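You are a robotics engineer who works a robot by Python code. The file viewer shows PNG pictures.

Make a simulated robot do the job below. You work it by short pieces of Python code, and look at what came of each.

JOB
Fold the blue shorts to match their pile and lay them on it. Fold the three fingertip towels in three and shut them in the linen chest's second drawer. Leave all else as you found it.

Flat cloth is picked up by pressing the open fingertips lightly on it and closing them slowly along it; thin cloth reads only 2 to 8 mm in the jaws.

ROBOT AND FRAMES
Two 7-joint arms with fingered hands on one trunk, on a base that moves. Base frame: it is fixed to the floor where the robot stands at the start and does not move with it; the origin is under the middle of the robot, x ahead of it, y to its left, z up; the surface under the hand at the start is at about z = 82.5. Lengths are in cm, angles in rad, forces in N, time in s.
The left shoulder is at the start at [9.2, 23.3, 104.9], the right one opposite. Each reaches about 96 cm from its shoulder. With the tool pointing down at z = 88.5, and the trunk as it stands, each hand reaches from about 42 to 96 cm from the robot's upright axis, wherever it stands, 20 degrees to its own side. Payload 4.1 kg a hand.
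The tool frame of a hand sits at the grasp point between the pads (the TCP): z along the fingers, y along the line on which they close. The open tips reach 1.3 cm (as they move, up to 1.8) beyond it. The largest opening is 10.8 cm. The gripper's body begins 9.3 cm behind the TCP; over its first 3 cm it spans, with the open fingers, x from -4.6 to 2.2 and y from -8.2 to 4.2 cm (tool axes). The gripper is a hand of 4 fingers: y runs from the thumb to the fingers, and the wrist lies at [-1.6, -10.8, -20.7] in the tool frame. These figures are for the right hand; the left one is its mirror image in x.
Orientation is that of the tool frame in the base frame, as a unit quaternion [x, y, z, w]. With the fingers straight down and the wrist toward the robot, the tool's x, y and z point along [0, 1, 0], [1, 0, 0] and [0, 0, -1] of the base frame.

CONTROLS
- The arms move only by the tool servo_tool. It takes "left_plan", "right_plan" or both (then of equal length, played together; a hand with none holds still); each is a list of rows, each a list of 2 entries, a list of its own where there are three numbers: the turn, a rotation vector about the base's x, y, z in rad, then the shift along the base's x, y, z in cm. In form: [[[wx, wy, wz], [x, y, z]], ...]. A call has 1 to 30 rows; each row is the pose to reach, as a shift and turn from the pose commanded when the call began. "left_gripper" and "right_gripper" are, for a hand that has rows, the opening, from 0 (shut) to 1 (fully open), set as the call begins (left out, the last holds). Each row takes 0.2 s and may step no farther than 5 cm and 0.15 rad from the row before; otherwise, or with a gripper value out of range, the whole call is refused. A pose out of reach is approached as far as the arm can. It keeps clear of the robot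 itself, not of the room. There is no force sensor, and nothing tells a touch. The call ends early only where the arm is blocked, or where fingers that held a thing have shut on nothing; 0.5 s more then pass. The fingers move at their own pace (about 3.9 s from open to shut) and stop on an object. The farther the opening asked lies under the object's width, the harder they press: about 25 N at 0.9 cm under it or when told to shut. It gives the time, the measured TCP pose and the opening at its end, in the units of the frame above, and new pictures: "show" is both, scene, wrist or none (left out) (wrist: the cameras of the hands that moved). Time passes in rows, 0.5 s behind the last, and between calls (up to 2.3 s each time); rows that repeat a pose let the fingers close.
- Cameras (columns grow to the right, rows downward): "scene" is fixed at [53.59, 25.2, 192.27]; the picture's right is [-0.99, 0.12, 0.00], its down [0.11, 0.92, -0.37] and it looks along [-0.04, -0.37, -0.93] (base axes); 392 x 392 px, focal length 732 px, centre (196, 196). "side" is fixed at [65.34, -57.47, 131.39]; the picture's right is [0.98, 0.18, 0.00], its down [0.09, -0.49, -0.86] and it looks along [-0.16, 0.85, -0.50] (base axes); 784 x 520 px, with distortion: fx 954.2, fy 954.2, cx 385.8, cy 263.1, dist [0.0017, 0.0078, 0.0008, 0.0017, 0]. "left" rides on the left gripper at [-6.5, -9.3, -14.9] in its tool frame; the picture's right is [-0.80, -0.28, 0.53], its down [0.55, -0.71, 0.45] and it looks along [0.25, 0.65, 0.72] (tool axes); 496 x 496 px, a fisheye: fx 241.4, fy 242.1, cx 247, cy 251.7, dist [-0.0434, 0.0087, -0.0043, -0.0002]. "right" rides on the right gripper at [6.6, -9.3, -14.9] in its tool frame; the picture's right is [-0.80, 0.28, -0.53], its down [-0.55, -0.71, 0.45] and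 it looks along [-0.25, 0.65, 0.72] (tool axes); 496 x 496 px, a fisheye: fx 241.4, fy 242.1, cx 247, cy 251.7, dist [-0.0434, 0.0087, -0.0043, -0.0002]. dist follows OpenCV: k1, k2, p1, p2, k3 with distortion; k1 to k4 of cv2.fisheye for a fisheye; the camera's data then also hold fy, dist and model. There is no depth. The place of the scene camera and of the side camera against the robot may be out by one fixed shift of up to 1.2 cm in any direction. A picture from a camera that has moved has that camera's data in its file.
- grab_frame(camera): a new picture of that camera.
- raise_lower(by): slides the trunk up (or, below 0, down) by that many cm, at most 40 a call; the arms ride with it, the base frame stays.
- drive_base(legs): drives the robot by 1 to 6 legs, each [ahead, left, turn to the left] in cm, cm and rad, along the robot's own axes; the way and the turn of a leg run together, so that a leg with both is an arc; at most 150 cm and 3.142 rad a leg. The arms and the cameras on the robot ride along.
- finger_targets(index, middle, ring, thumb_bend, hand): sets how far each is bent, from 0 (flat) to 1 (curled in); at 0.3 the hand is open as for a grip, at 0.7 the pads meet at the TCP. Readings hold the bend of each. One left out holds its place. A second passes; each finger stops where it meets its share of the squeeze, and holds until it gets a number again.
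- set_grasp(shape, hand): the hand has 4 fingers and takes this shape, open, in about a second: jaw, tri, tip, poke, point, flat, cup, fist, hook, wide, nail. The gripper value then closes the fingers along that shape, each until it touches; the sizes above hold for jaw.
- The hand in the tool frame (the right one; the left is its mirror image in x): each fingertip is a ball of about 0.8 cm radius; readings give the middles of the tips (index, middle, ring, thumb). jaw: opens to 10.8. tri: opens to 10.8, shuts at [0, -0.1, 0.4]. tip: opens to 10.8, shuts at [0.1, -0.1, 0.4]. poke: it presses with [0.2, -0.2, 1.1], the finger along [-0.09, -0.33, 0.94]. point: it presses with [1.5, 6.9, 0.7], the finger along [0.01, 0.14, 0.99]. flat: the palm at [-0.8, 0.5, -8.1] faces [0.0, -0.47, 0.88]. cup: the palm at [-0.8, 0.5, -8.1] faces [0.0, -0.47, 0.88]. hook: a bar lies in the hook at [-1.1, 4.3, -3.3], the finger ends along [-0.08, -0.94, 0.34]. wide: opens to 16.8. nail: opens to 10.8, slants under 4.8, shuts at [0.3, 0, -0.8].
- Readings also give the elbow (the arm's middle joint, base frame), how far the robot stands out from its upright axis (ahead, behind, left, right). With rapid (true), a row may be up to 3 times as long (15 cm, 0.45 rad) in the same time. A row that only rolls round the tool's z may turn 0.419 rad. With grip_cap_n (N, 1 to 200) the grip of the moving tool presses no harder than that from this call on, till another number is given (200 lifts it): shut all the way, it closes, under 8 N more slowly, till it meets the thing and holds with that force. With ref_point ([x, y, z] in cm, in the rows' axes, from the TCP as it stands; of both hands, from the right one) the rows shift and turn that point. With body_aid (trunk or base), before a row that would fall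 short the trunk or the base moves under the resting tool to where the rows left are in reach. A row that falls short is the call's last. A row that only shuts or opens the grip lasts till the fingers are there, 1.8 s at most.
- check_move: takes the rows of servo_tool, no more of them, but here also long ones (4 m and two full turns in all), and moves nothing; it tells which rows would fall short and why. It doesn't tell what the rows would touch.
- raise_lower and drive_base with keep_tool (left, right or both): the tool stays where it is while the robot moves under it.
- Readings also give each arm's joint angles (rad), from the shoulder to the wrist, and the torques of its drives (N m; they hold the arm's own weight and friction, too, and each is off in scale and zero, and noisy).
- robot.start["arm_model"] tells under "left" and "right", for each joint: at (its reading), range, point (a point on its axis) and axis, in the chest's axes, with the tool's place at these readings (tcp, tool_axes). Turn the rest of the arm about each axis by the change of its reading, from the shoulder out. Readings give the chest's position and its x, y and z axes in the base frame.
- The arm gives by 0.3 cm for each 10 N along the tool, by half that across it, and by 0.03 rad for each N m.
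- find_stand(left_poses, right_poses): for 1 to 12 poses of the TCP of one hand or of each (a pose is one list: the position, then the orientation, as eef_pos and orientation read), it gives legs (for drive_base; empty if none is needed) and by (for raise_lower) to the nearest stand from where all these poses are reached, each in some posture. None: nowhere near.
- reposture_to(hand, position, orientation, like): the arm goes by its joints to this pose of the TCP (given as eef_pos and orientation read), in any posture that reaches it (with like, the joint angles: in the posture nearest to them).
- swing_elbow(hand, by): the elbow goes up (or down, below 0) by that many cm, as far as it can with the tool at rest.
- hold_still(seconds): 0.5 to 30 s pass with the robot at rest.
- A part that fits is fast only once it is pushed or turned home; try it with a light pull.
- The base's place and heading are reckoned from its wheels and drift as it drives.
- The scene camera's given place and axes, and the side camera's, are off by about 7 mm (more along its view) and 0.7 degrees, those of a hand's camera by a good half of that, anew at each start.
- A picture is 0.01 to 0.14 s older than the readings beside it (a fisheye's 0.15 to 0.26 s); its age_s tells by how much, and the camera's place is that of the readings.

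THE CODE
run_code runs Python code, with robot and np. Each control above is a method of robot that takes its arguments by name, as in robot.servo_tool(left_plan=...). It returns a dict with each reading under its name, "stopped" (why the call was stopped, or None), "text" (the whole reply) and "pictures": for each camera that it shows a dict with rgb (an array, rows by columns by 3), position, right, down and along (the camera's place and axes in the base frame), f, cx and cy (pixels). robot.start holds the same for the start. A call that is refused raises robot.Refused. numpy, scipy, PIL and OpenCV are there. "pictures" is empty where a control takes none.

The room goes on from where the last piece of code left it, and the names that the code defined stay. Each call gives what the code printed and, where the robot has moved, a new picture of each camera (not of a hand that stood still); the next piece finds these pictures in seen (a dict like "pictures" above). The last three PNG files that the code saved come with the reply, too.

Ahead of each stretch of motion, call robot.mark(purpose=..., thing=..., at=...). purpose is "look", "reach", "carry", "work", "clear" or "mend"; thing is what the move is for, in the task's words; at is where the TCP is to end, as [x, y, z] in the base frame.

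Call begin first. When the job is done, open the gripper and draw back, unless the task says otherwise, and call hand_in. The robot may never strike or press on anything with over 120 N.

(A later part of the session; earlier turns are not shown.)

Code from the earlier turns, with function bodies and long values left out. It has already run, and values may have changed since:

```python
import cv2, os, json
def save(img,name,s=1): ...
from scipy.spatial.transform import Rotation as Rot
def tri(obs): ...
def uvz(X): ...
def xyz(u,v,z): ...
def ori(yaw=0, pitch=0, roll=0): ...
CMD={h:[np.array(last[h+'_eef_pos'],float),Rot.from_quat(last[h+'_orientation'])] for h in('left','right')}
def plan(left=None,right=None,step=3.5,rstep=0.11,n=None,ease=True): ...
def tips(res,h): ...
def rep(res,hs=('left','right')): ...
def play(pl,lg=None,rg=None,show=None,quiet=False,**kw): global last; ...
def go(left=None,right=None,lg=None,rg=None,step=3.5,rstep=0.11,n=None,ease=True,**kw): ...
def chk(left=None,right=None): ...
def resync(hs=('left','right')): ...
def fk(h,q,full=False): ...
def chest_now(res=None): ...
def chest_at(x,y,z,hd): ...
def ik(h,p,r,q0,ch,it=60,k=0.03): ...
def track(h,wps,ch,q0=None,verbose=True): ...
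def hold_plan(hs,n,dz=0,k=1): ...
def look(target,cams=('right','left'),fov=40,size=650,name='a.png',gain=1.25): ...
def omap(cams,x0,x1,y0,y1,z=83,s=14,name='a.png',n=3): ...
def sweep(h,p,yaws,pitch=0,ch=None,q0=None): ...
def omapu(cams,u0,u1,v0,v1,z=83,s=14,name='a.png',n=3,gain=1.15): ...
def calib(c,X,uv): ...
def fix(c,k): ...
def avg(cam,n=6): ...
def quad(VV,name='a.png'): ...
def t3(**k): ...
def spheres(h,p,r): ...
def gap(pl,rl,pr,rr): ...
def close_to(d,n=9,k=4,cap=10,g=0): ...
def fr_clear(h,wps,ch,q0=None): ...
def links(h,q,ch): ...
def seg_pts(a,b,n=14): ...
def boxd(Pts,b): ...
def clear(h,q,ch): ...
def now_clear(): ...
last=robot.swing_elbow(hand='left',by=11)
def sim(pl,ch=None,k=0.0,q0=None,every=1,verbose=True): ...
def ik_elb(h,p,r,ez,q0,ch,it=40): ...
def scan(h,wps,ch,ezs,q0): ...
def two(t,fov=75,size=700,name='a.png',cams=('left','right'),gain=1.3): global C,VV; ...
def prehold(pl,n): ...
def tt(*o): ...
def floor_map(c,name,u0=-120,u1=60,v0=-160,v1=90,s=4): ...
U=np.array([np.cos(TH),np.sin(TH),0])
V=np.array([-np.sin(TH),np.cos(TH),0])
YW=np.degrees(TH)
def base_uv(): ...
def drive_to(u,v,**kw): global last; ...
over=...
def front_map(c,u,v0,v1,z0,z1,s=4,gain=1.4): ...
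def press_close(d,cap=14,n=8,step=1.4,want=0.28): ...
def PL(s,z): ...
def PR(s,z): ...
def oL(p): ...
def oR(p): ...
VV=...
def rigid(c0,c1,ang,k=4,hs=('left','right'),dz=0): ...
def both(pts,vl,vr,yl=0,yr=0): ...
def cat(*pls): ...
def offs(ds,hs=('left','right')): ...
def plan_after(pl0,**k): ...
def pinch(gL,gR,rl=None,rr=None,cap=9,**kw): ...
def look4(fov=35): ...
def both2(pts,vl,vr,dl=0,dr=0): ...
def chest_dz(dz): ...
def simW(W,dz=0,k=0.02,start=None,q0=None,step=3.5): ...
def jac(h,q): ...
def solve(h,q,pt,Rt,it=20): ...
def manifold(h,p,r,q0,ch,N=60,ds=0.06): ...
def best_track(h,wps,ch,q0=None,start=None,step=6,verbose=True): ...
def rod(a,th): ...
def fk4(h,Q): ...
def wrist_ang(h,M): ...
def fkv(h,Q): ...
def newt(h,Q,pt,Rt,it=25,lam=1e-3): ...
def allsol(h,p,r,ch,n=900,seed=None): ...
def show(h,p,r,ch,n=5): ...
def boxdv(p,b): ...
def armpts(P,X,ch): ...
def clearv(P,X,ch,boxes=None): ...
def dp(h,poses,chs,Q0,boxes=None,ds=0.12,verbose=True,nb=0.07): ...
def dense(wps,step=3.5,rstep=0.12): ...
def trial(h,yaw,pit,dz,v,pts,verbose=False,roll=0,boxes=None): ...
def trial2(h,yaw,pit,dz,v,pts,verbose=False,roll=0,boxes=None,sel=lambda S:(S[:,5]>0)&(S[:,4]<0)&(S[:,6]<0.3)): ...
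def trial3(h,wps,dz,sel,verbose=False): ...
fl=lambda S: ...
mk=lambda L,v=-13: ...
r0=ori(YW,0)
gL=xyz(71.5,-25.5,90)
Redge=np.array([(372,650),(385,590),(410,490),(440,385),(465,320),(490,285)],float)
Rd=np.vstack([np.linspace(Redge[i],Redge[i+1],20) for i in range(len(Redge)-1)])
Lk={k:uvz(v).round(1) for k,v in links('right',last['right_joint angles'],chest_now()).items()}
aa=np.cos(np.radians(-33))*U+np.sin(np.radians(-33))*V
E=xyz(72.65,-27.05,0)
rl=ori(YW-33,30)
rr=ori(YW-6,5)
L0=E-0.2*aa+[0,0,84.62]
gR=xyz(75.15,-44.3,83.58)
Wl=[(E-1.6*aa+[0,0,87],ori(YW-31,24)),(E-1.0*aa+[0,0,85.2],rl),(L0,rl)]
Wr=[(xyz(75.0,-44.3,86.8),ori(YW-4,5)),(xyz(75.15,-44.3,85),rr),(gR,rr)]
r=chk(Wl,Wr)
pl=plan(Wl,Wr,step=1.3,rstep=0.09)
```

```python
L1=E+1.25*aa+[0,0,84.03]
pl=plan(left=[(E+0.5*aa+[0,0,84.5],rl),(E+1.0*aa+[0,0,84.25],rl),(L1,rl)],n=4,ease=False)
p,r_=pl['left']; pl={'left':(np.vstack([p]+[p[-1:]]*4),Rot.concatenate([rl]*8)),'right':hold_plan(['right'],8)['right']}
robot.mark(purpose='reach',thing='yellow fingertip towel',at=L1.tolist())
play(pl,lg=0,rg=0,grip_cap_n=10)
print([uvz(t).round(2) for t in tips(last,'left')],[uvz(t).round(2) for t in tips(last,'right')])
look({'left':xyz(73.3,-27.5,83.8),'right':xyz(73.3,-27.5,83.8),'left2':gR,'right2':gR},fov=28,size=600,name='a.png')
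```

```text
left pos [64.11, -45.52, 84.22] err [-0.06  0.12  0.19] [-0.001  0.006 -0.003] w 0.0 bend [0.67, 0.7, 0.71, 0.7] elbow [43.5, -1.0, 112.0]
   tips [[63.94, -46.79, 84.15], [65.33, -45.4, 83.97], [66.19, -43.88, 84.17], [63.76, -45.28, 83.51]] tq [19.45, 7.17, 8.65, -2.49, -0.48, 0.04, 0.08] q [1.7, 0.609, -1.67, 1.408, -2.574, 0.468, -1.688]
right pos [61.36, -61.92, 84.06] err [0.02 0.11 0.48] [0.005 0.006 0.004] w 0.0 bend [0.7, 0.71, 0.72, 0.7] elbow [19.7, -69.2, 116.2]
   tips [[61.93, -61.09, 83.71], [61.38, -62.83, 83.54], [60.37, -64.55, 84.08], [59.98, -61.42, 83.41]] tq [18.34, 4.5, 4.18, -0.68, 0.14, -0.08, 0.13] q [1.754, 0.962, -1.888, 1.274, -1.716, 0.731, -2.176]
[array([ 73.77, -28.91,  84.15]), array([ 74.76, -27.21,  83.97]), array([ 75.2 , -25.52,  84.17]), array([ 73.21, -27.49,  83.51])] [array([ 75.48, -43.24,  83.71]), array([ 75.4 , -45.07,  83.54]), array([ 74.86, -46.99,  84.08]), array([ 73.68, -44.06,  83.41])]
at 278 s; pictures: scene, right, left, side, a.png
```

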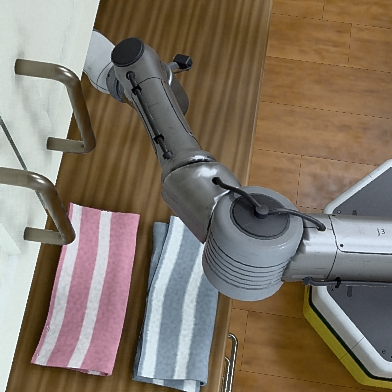

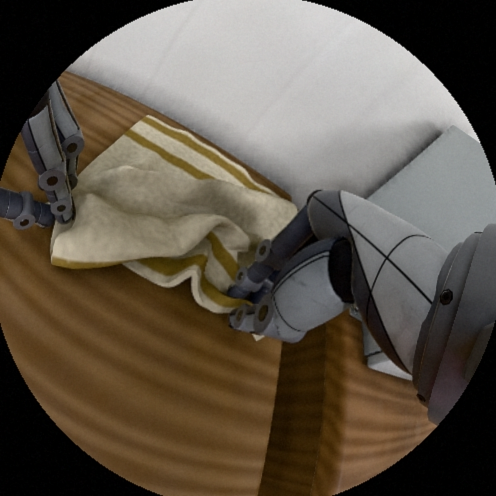

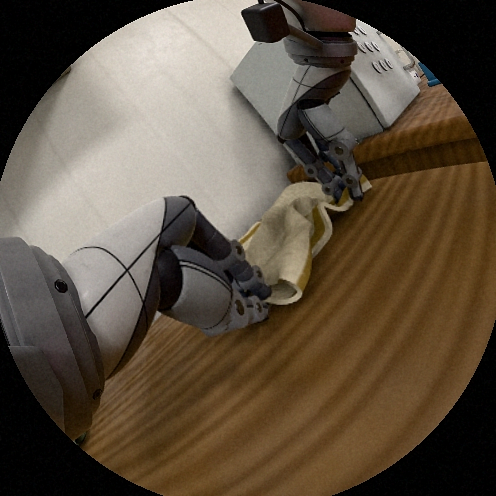

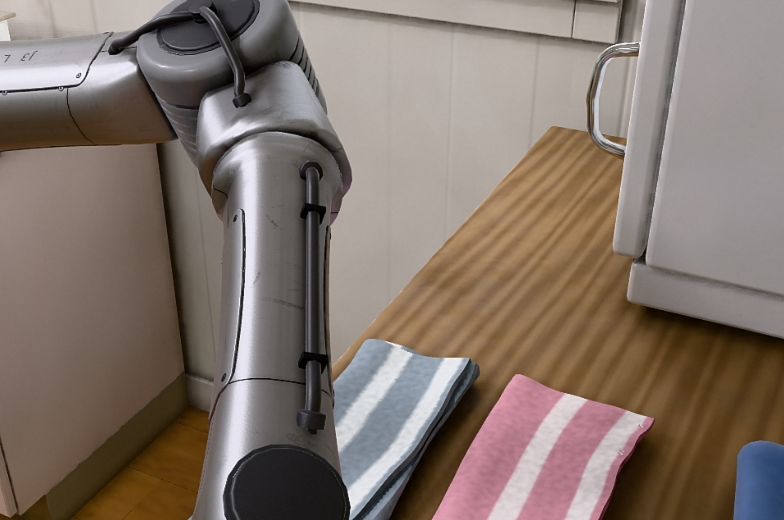

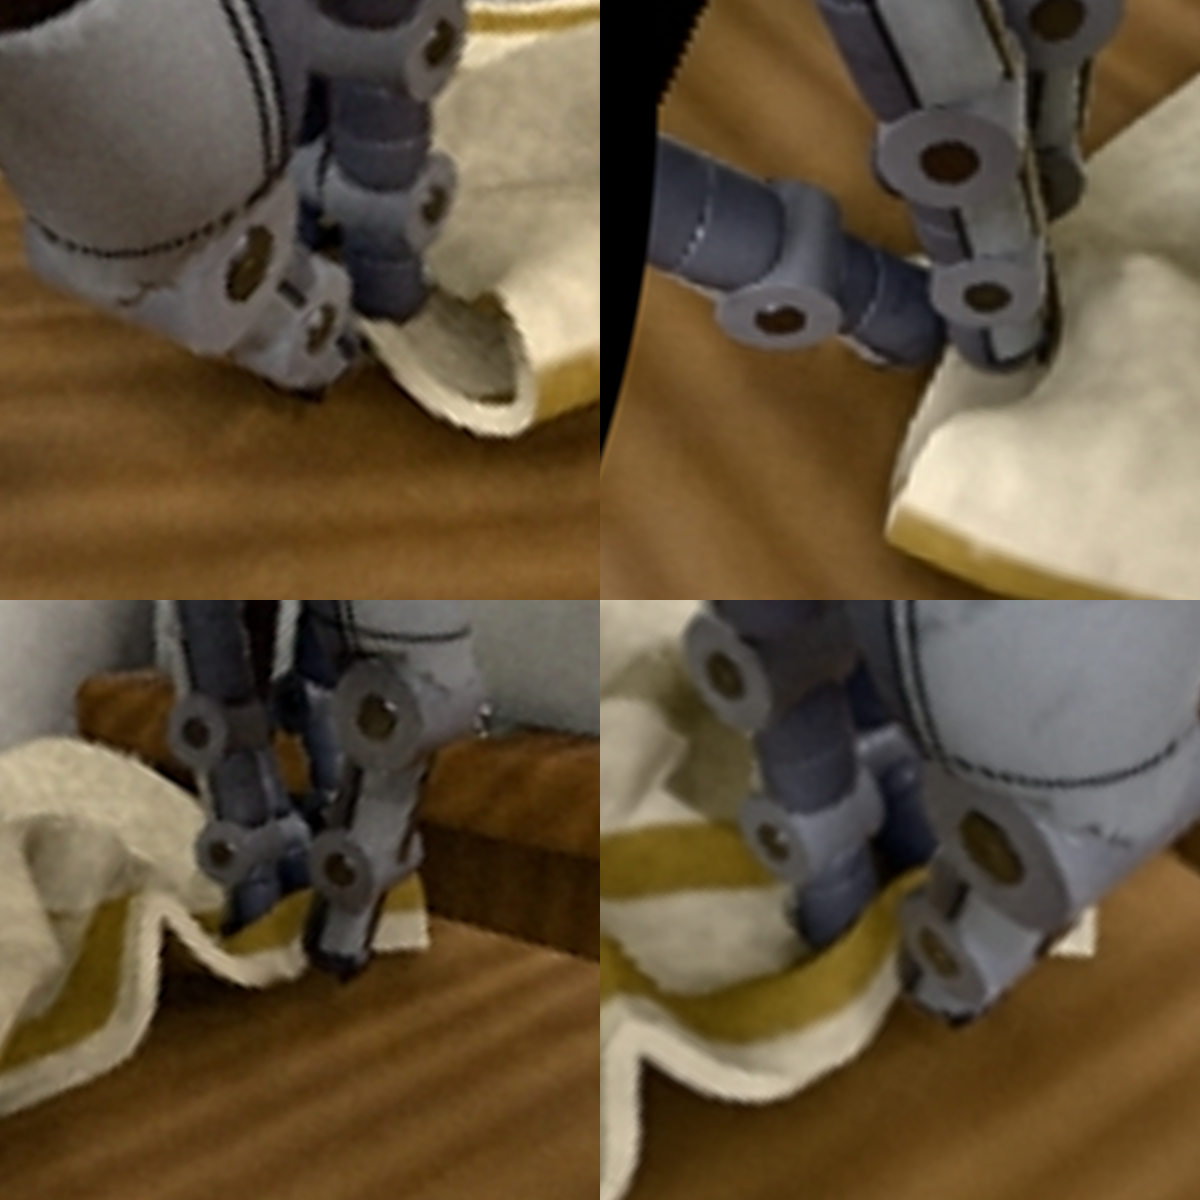

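```python
Wl=[(L1-0.6*aa+[0,0,1.6],rl),(xyz(70.5,-25.3,89),ori(YW-30,27))]
Wr=[(xyz(74.9,-44.3,85.6),rr),(xyz(72,-43.8,89),ori(YW-5,8))]
pl=plan(Wl,Wr,step=1.5); s=sim(pl)
robot.mark(purpose='work',thing='yellow fingertip towel',at=Wl[-1][0].tolist())
play(pl)
look({'left':CMD['left'][0]+xyz(1,-3,-2),'right':CMD['left'][0]+xyz(1,-3,-2)},fov=50,size=750,name='a.png')
```

```text
left clear {'counter': 7.4} minmarg 0.30 j5 maxerr 0.0 end q [ 1.83  0.69 -1.73  1.53 -2.4   0.54 -1.71] elb [ 41.  12. 117.]
right clear {'oven': 3.8} minmarg 0.67 j3 maxerr 0.0 end q [ 1.86  1.05 -1.9   1.45 -1.8   0.77 -2.06] elb [ 34. -64. 120.]
left pos [61.7, -42.36, 88.93] err [ 0.    0.11 -0.07] [-0.001 -0.     0.003] w 0.0 bend [0.67, 0.7, 0.71, 0.7] elbow [42.1, 1.4, 117.8]
   tips [[61.6, -43.64, 88.81], [62.95, -42.32, 88.63], [63.68, -40.6, 88.88], [61.32, -42.11, 88.24]] tq [20.35, 7.51, 9.41, -3.15, -0.34, -0.1, 0.1] q [1.84, 0.705, -1.731, 1.564, -2.423, 0.56, -1.684]
right pos [58.49, -60.74, 88.96] err [ 0.07 -0.   -0.04] [0.004 0.001 0.004] w 0.0 bend [0.7, 0.71, 0.72, 0.7] elbow [16.4, -70.1, 120.4]
   tips [[59.03, -60.03, 88.58], [58.6, -61.77, 88.56], [57.61, -63.31, 88.84], [57.38, -60.27, 88.43]] tq [22.8, 5.14, 8.15, -2.92, 0.21, -0.43, 0.13] q [1.883, 1.052, -1.927, 1.464, -1.794, 0.759, -2.054]
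at 280 s; pictures: scene, right, left, side, a.png
```

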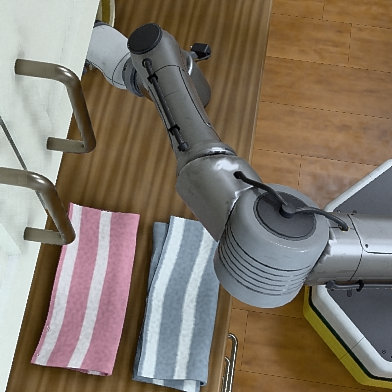

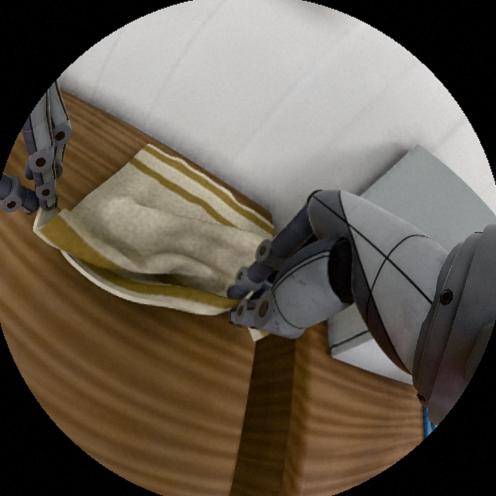

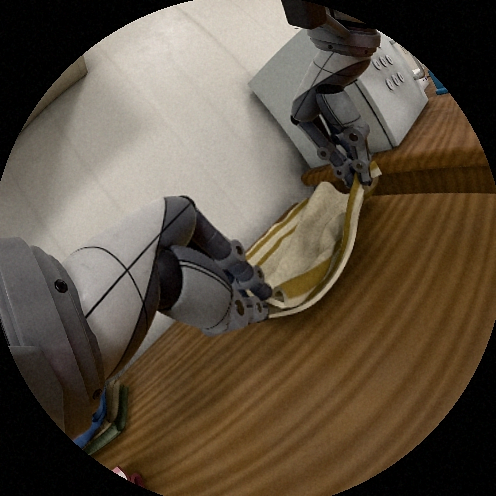

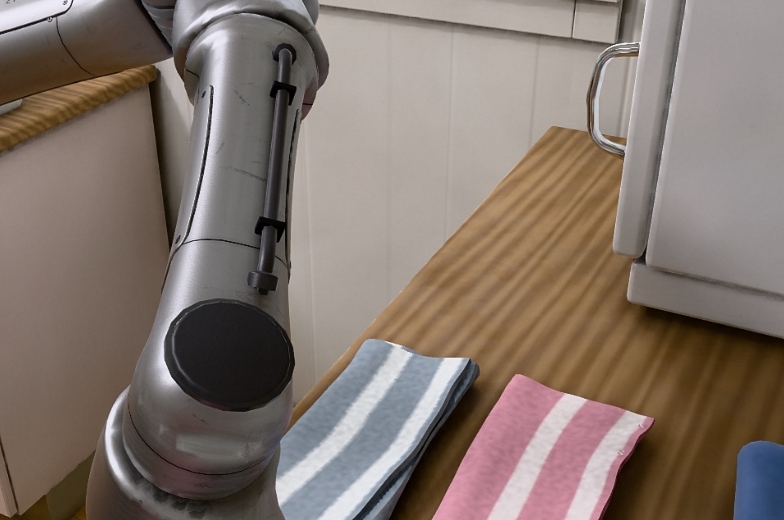

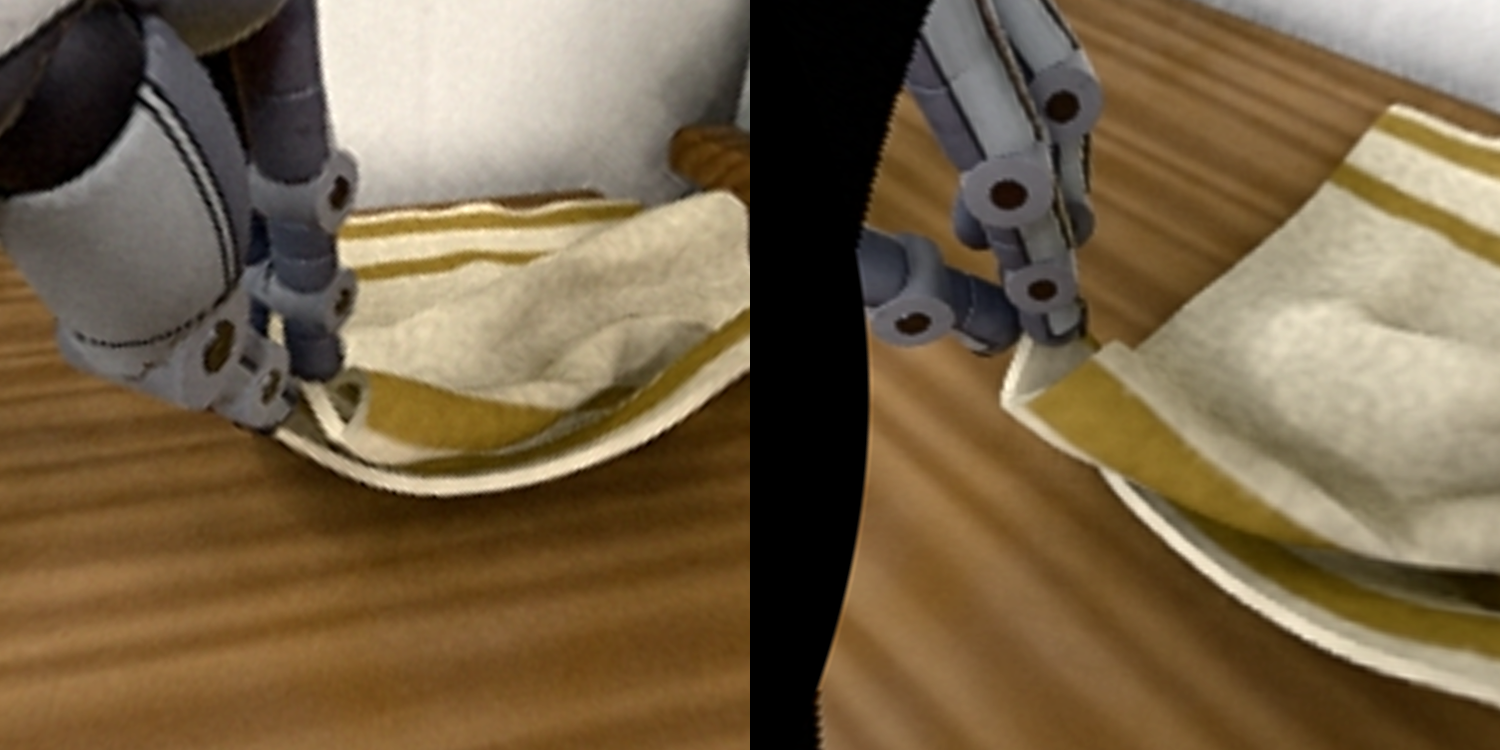

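```python
Wl=[(xyz(67,-21,100),ori(YW-26,26)),(xyz(59,-17,109),ori(YW-22,28)),(xyz(49.5,-13.5,116),ori(YW-20,32)),(xyz(40.5,-12,116.5),ori(YW-18,28))]
Wr=[(xyz(67.5,-41,100),ori(YW-3,18)),(xyz(59,-37.5,109),ori(YW,28)),(xyz(49.5,-34.1,116),ori(YW,33)),(xyz(40.5,-32.6,116.5),ori(YW,30))]
r=chk(Wl,Wr); pl=plan(Wl,Wr,step=2.7); s=sim(pl)
if 'short' not in r['text']:
    robot.mark(purpose='work',thing='yellow fingertip towel',at=Wl[-1][0].tolist())
    play(pl); now_clear()
    two(xyz(41,-22,104),fov=90,size=750,name='a.png')
    look({'left':CMD['left'][0]+[0,0,-2],'right':CMD['left'][0]+[0,0,-2]},fov=45,size=650,name='b.png')
```

```text
every row is in reach
left fingertips at the last pose, as now bent (base frame): [[36.3, -23.1, 116.4], [37.3, -21.5, 116.2], [37.7, -19.6, 116.4], [35.7, -21.7, 115.8]]
right fingertips at the last pose, as now bent (base frame): [[31.5, -41.1, 116.3], [31.2, -43.0, 116.3], [30.2, -44.5, 116.5], [30.0, -41.6, 115.5]]
left clear {} minmarg 0.26 j4 maxerr 0.0 end q [ 2.63  1.35 -1.71  2.26 -1.66  1.03 -1.81] elb [ 15.  28. 134.]
right clear {'cab': 7.6} minmarg 0.22 j4 maxerr 0.0 end q [ 2.65  1.32 -1.67  2.3  -1.71  1.36 -1.58] elb [ 15. -66. 135.]
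left pos [36.08, -21.79, 116.5] err [-0.01  0.16 -0.  ] [-0.003  0.002 -0.002] w 0.0 bend [0.67, 0.7, 0.71, 0.7] elbow [21.9, 23.1, 133.4]
   tips [[36.24, -23.06, 116.4], [37.3, -21.5, 116.21], [37.66, -19.67, 116.45], [35.66, -21.63, 115.81]] tq [7.57, -3.84, 5.71, -5.81, -0.84, -0.01, 0.01] q [2.613, 1.361, -1.686, 2.255, -1.651, 1.044, -1.819]
right pos [30.89, -41.84, 116.48] err [ 0.06  0.02 -0.02] [-0.004 -0.001 -0.001] w 0.0 bend [0.69, 0.7, 0.72, 0.7] elbow [-2.5, -67.9, 134.7]
   tips [[31.61, -41.07, 116.2], [31.19, -42.89, 116.29], [30.26, -44.49, 116.4], [30.22, -41.68, 115.47]] tq [7.9, -3.6, 3.86, -6.32, -0.93, 0.07, 0.11] q [2.648, 1.319, -1.663, 2.295, -1.709, 1.36, -1.583]
left {}
right {}
at 286 s; pictures: scene, right, left, side, a.png, b.png
```

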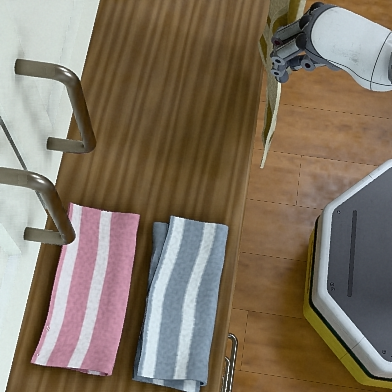

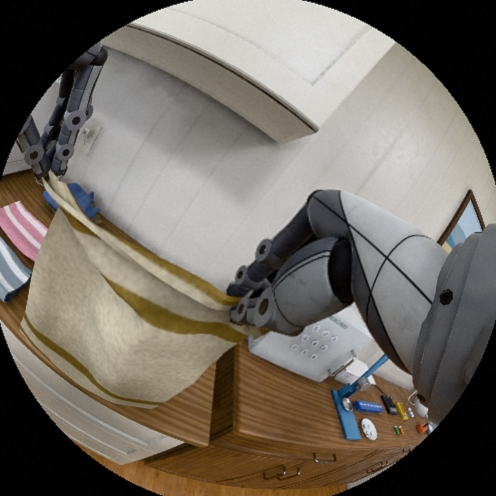

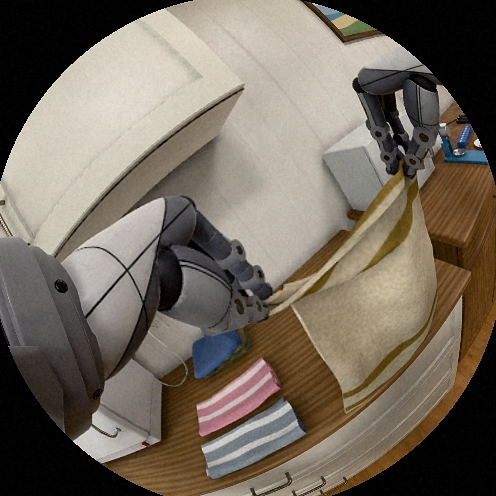

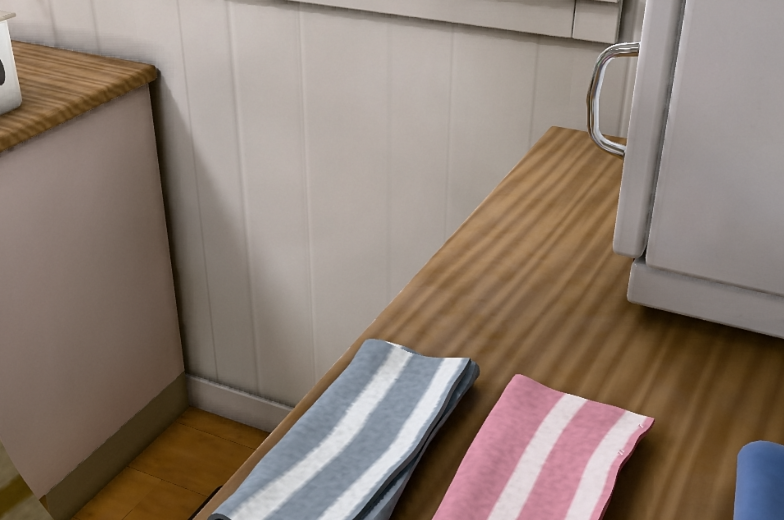

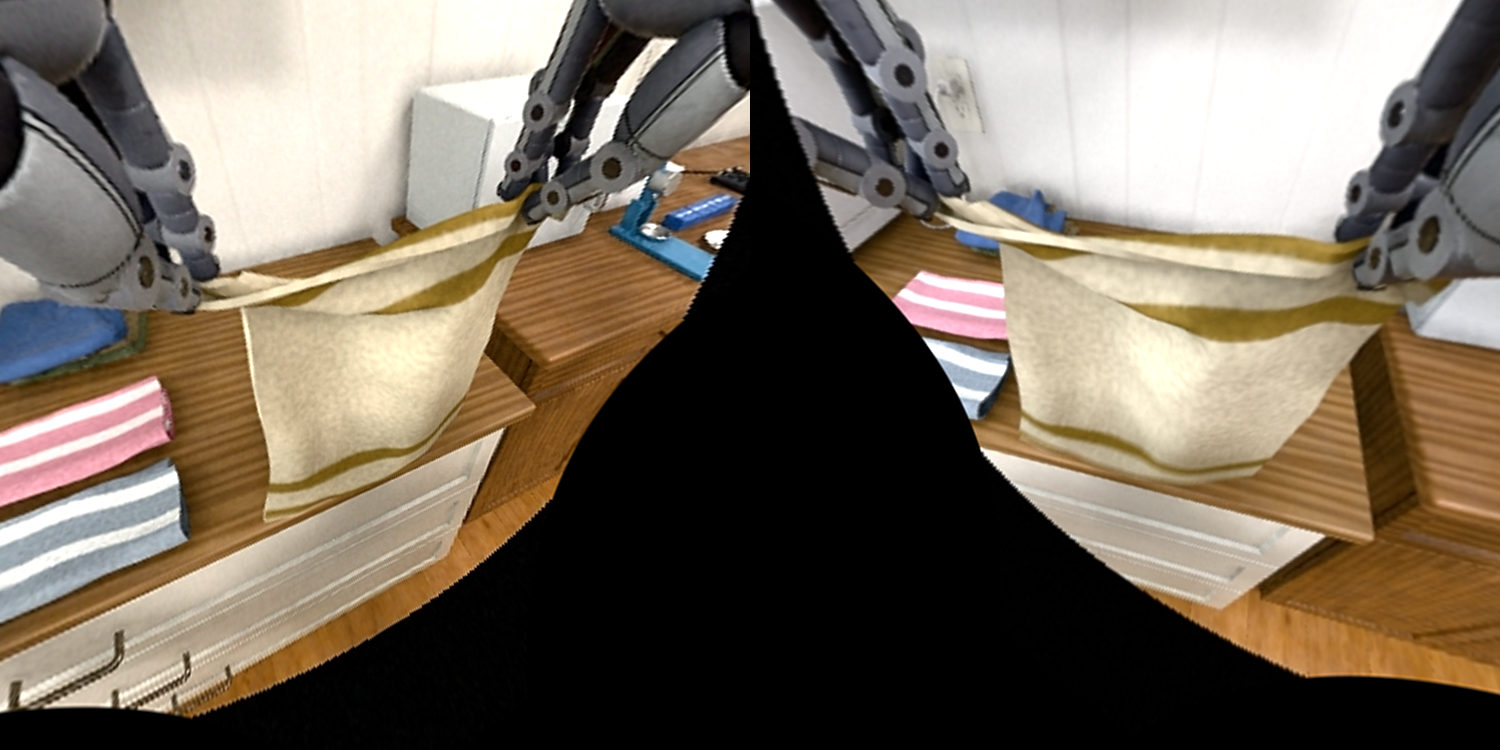

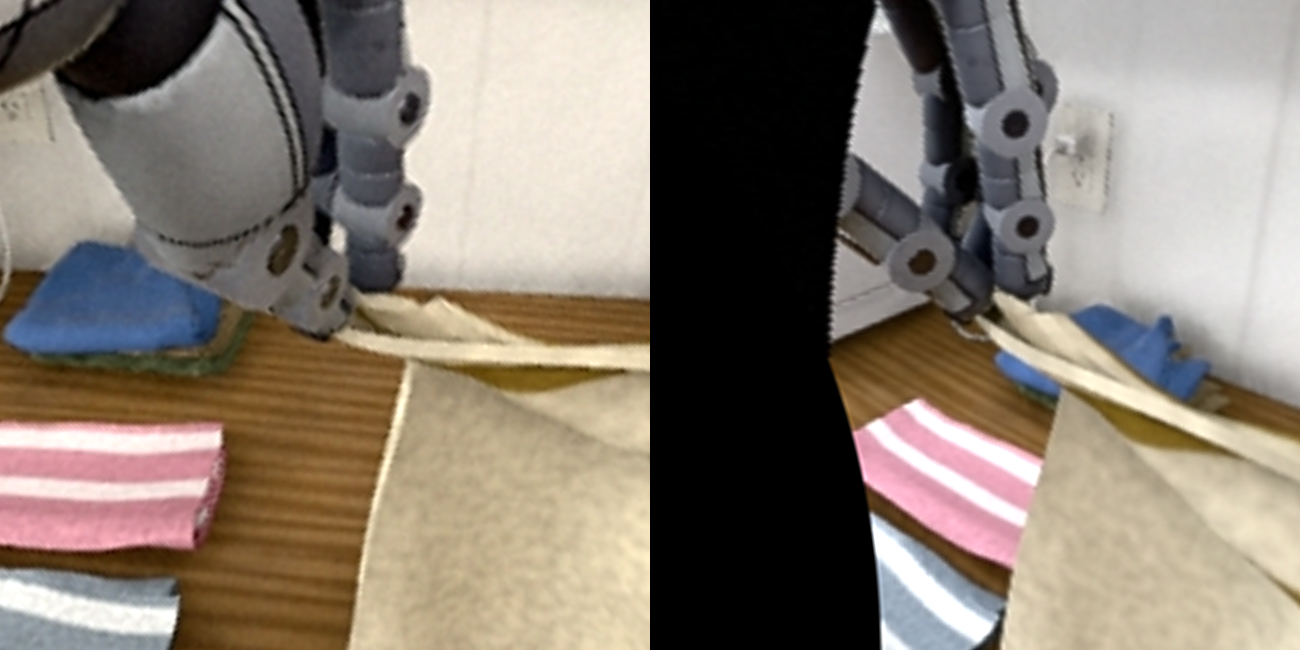

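```python
print('botL',t3(left=(263,521),right=(269,433)),'stripeL',t3(left=(268,490),right=(270,417)))
print('tuck top',t3(left=(247,272),right=(236,200)),'side top',t3(left=(243,308),right=(250,243)))
print('stripeR',t3(left=(462,400),right=(511,463)))
sc=avg('scene',4); save(cv2.resize(sc['rgb'][0:180,210:390],None,fx=5,fy=5,interpolation=cv2.INTER_CUBIC),'a.png')
look({'left':xyz(42,-17,114),'right':xyz(42,-17,114)},fov=40,size=800,name='b.png',gain=1.05)
```

```text
botL (array([41.7, -9.8, 88.5]), array([0.43, 0.43])) stripeL (array([ 41.3, -11.5,  93.8]), array([0.05, 0.05]))
tuck top (array([ 40.9, -15. , 115.4]), array([0.22, 0.22])) side top (array([ 42.1, -14.4, 112.4]), array([0.05, 0.05]))
stripeR (array([ 43.9, -35. ,  90.2]), array([0.14, 0.14]))
at 287 s; pictures: a.png, b.png
```

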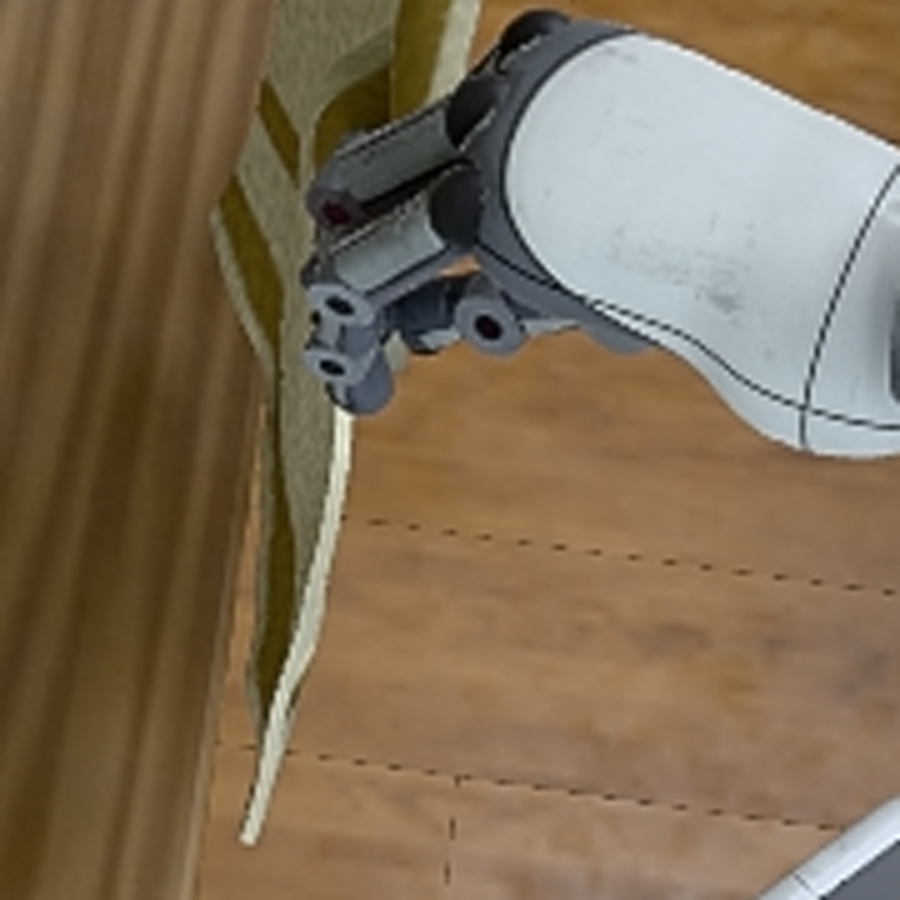

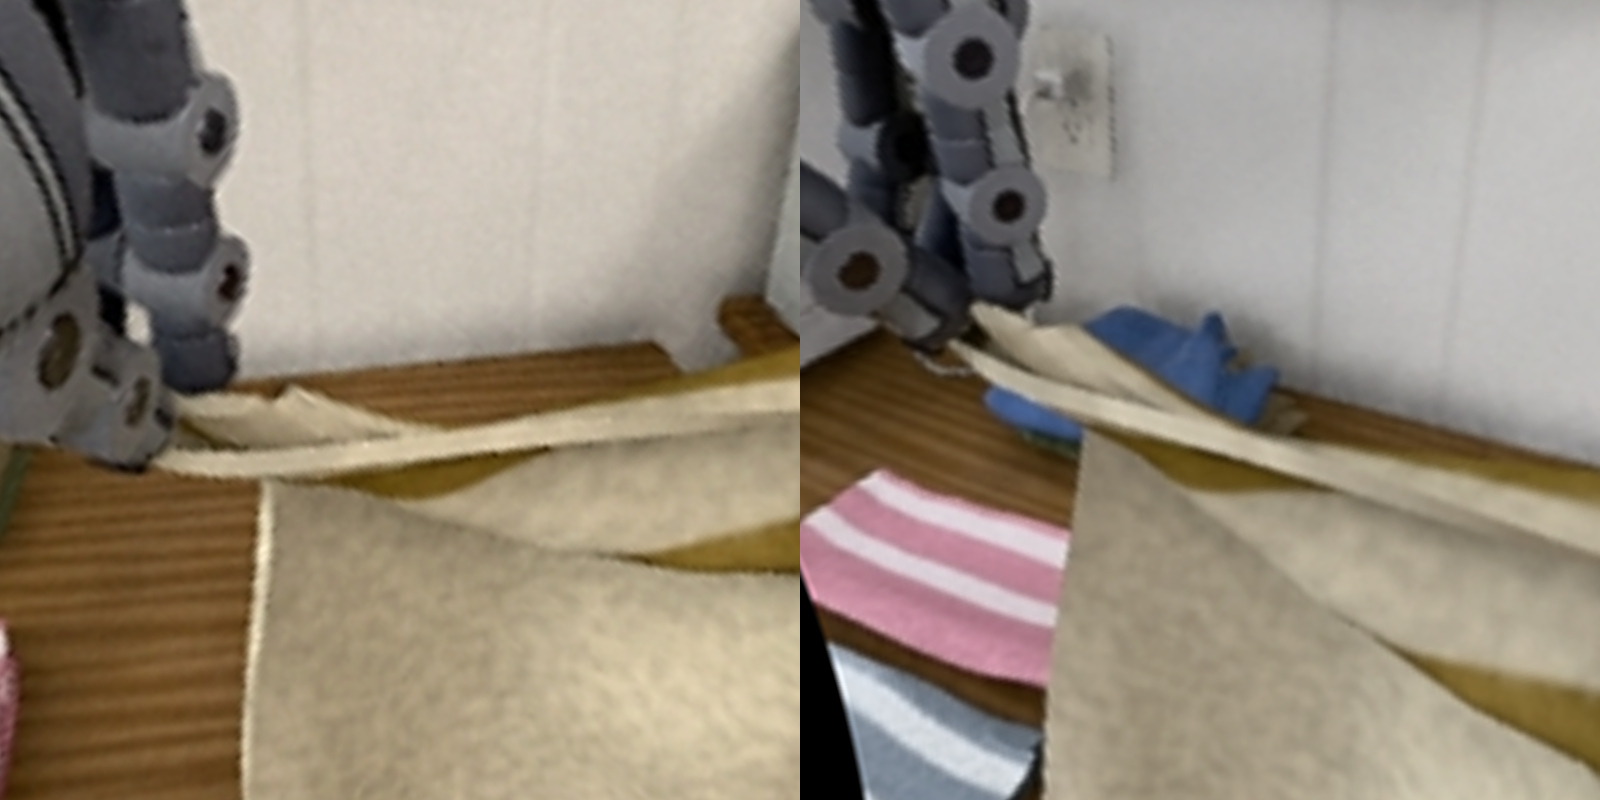

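```python
Wl=[(xyz(u,-11.8,z),ori(YW+y,p)) for u,z,p,y in[(38.2,112,22,-16),(39.0,107.3,15,-15),(45.5,103.6,12,-15),(56,98.5,8,-15),(68.0,94.3,8,-15)]]
Wr=[(xyz(u,-32.3,z),ori(YW,p)) for u,z,p in[(38.2,114,22),(39.0,110,15),(46,106.3,12),(57,100.8,8),(69.8,96.3,8)]]
r=chk(Wl,Wr); pl=plan(Wl,Wr,step=2.6); s=sim(pl)
if 'short' not in r['text']:
    robot.mark(purpose='work',thing='yellow fingertip towel',at=Wl[-1][0].tolist())
    play(pl); now_clear()
    omapu(['scene','left','right'],38,74,-42,-4,z=82.8,s=15,name='a.png')
    two(xyz(66,-22,90),fov=85,size=700,name='b.png')
```

```text
every row is in reach
left fingertips at the last pose, as now bent (base frame): [[63.0, -29.9, 93.9], [63.8, -28.2, 93.8], [64.2, -26.4, 94.2], [62.2, -28.4, 93.8]]
right fingertips at the last pose, as now bent (base frame): [[60.0, -48.2, 95.9], [59.5, -50.1, 95.9], [58.6, -51.7, 96.3], [58.2, -48.8, 95.7]]
left clear {} minmarg 0.19 j4 maxerr 0.0 end q [ 1.99  0.91 -1.88  1.5  -1.62  0.71 -2.26] elb [ 35.  18. 123.]
right clear {'cab': 7.4} minmarg 0.22 j4 maxerr 0.0 end q [ 2.    0.92 -1.84  1.45 -1.7   0.89 -2.06] elb [ 35. -58. 124.]
left pos [62.75, -28.64, 94.33] err [0.02 0.14 0.03] [-0.003 -0.002 -0.001] w 0.0 bend [0.68, 0.7, 0.71, 0.7] elbow [38.6, 8.5, 124.1]
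   tips [[62.75, -29.85, 93.94], [63.82, -28.21, 93.76], [64.19, -26.42, 94.23], [62.15, -28.4, 93.82]] tq [18.95, 5.82, 8.34, -3.87, 0.05, -0.24, 0.09] q [2.011, 0.92, -1.894, 1.531, -1.632, 0.7, -2.229]
right pos [59.27, -48.95, 96.25] err [ 0.04  0.11 -0.05] [-0.     0.001 -0.002] w 0.0 bend [0.7, 0.71, 0.72, 0.7] elbow [18.9, -65.1, 124.2]
   tips [[59.88, -48.06, 95.79], [59.46, -49.97, 95.86], [58.6, -51.59, 96.15], [58.25, -48.65, 95.6]] tq [23.22, 6.89, 7.24, -3.39, -0.23, -0.31, 0.08] q [2.007, 0.927, -1.838, 1.48, -1.714, 0.904, -2.039]
left {}
right {'cab': 7.9}
at 292 s; pictures: scene, right, left, side, a.png, b.png
```

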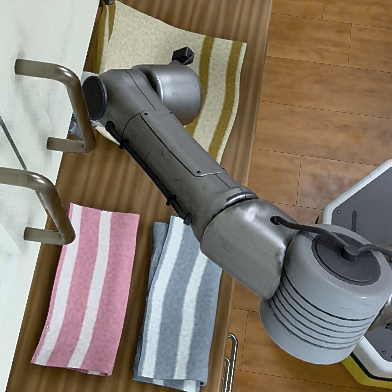

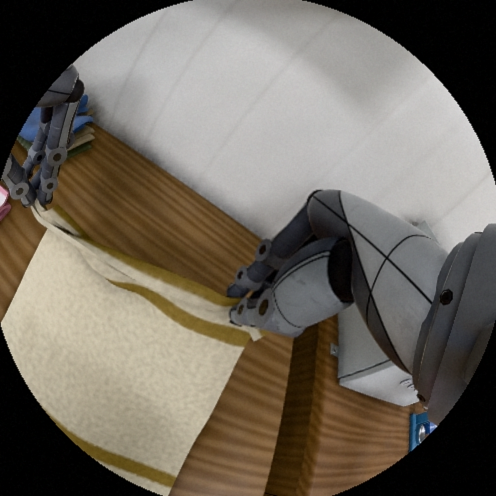

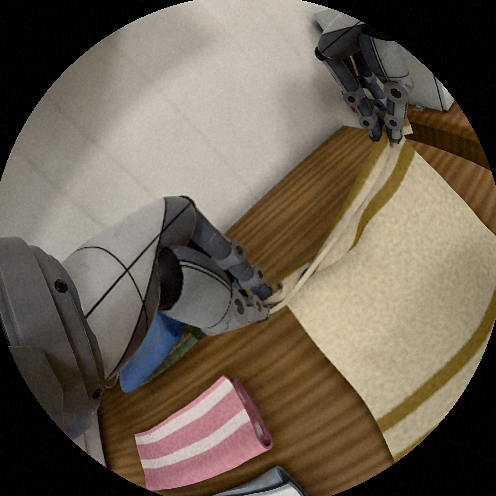

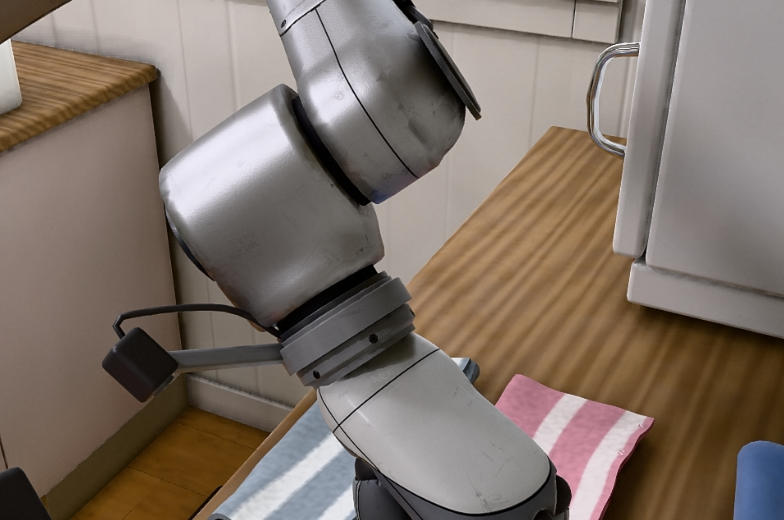

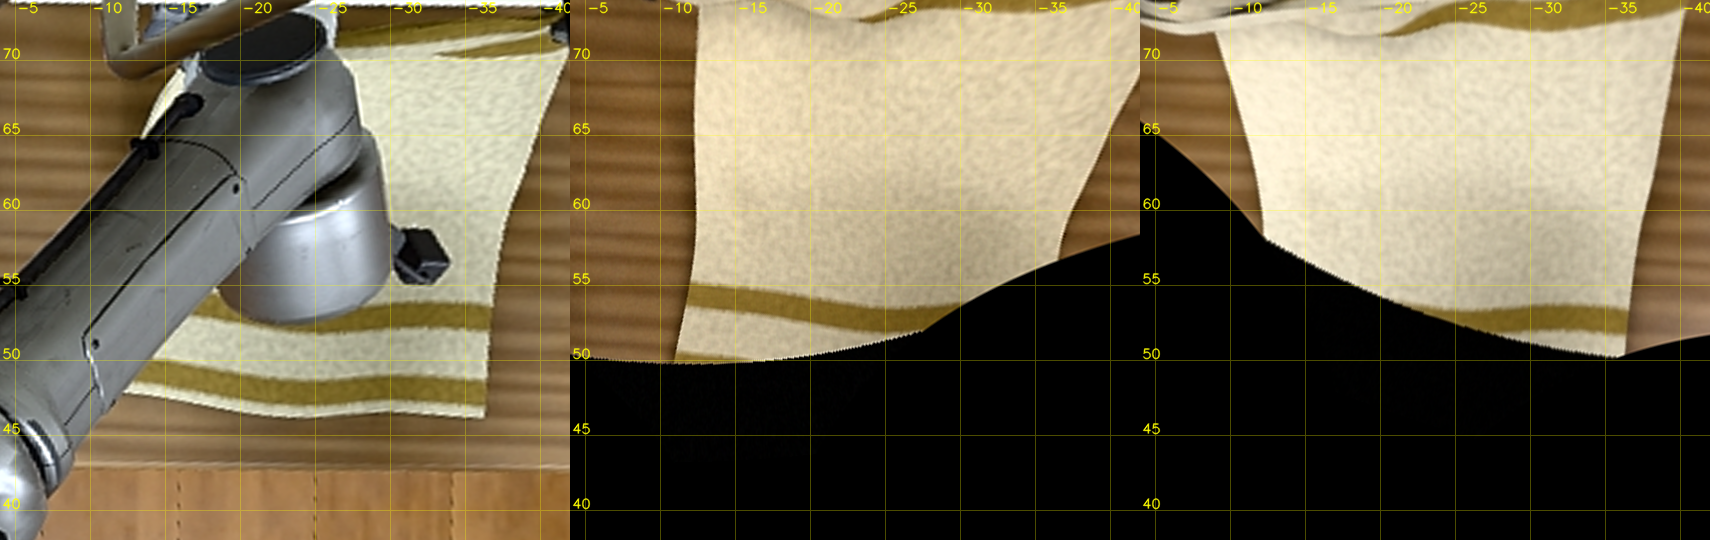

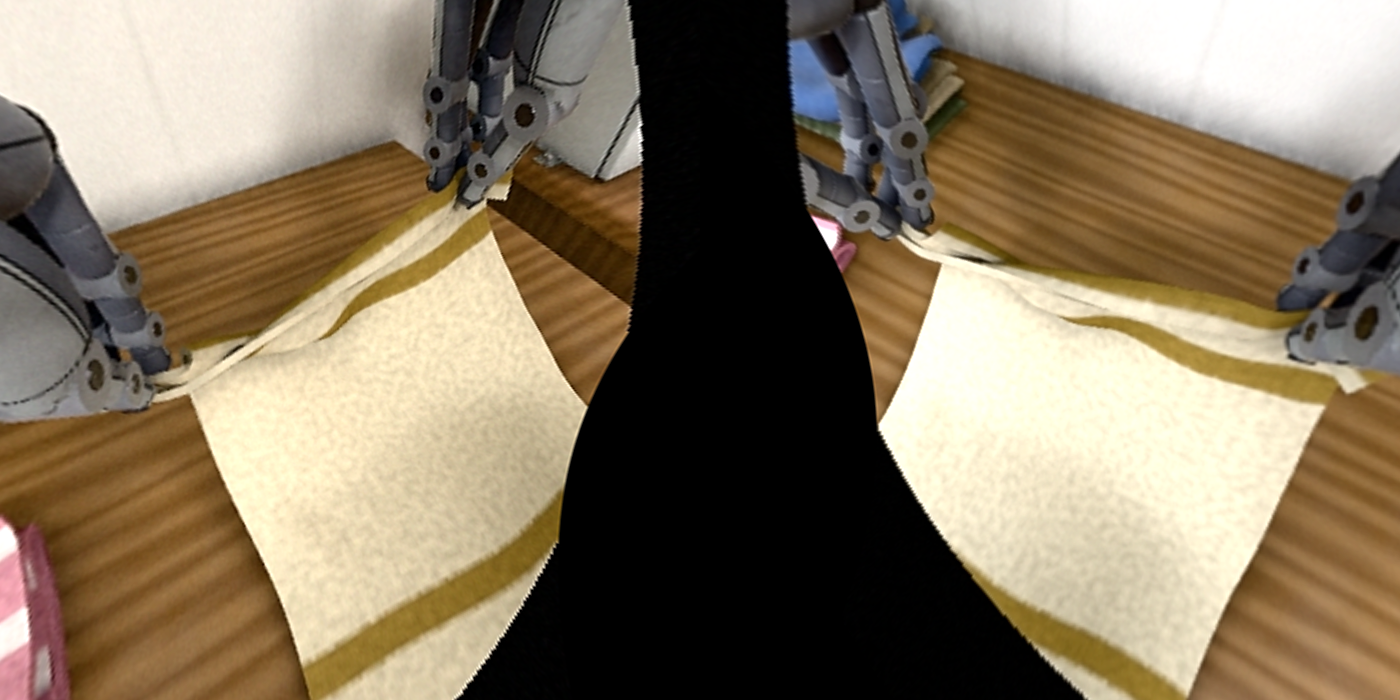

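```python
Wl=[(xyz(u,v,z),ori(YW+y,p)) for u,v,z,p,y in[(70.2,-12.8,91.3,10,-15),(69.3,-13.2,89.5,16,-15),(66.5,-13.2,88.2,22,-15),(63.6,-13.0,86.6,26,-15)]]
Wr=[(xyz(u,v,z),ori(YW-3,p)) for u,v,z,p in[(69.8,-33.3,92.2,10),(67.5,-33.6,90.1,16),(63.2,-33.4,88.3,24),(59.5,-33.1,85.8,28)]]
r=chk(Wl,Wr); pl=plan(Wl,Wr,step=1.8); s=sim(pl)
if 'short' not in r['text']:
    robot.mark(purpose='work',thing='yellow fingertip towel',at=Wl[-1][0].tolist())
    play(pl); now_clear()
    omapu(['scene','left','right'],40,74,-42,-4,z=83.3,s=15,name='a.png')
    two(xyz(63,-20,85),fov=70,size=750,name='b.png',gain=1.1)
```

```text
every row is in reach
left fingertips at the last pose, as now bent (base frame): [[58.4, -29.9, 86.4], [59.4, -28.3, 86.3], [59.7, -26.4, 86.5], [57.8, -28.6, 85.9]]
right fingertips at the last pose, as now bent (base frame): [[49.9, -46.4, 85.5], [49.4, -48.3, 85.5], [48.3, -49.8, 85.8], [48.4, -46.9, 84.8]]
left clear {} minmarg 0.27 j5 maxerr 0.0 end q [ 1.86  0.92 -1.81  1.98 -2.6   0.92 -1.36] elb [ 37.  20. 119.]
right clear {} minmarg 0.27 j5 maxerr 0.0 end q [ 1.92  0.91 -1.9   2.15 -2.59  1.3  -1.08] elb [ 36. -59. 121.]
left pos [58.22, -28.65, 86.58] err [ 0.05  0.17 -0.02] [-0.    -0.001 -0.001] w 0.0 bend [0.67, 0.7, 0.71, 0.7] elbow [40.5, 9.7, 119.7]
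   tips [[58.55, -29.89, 86.38], [59.18, -28.13, 86.29], [59.68, -26.44, 86.53], [57.78, -28.5, 85.9]] tq [17.76, 5.85, 8.74, -2.88, -0.94, 0.36, 0.03] q [1.864, 0.93, -1.812, 1.99, -2.599, 0.92, -1.353]
right pos [49.13, -47.21, 85.82] err [ 0.06 -0.01  0.02] [0.001 0.003 0.003] w 0.0 bend [0.69, 0.7, 0.72, 0.7] elbow [19.9, -66.3, 121.0]
   tips [[49.91, -46.39, 85.51], [49.37, -48.27, 85.6], [48.37, -49.82, 85.73], [48.32, -47.0, 84.89]] tq [19.17, 5.67, 6.85, -0.94, -0.75, 0.84, 0.17] q [1.913, 0.922, -1.887, 2.162, -2.583, 1.302, -1.091]
left {}
right {}
at 296 s; pictures: scene, right, left, side, a.png, b.png
```

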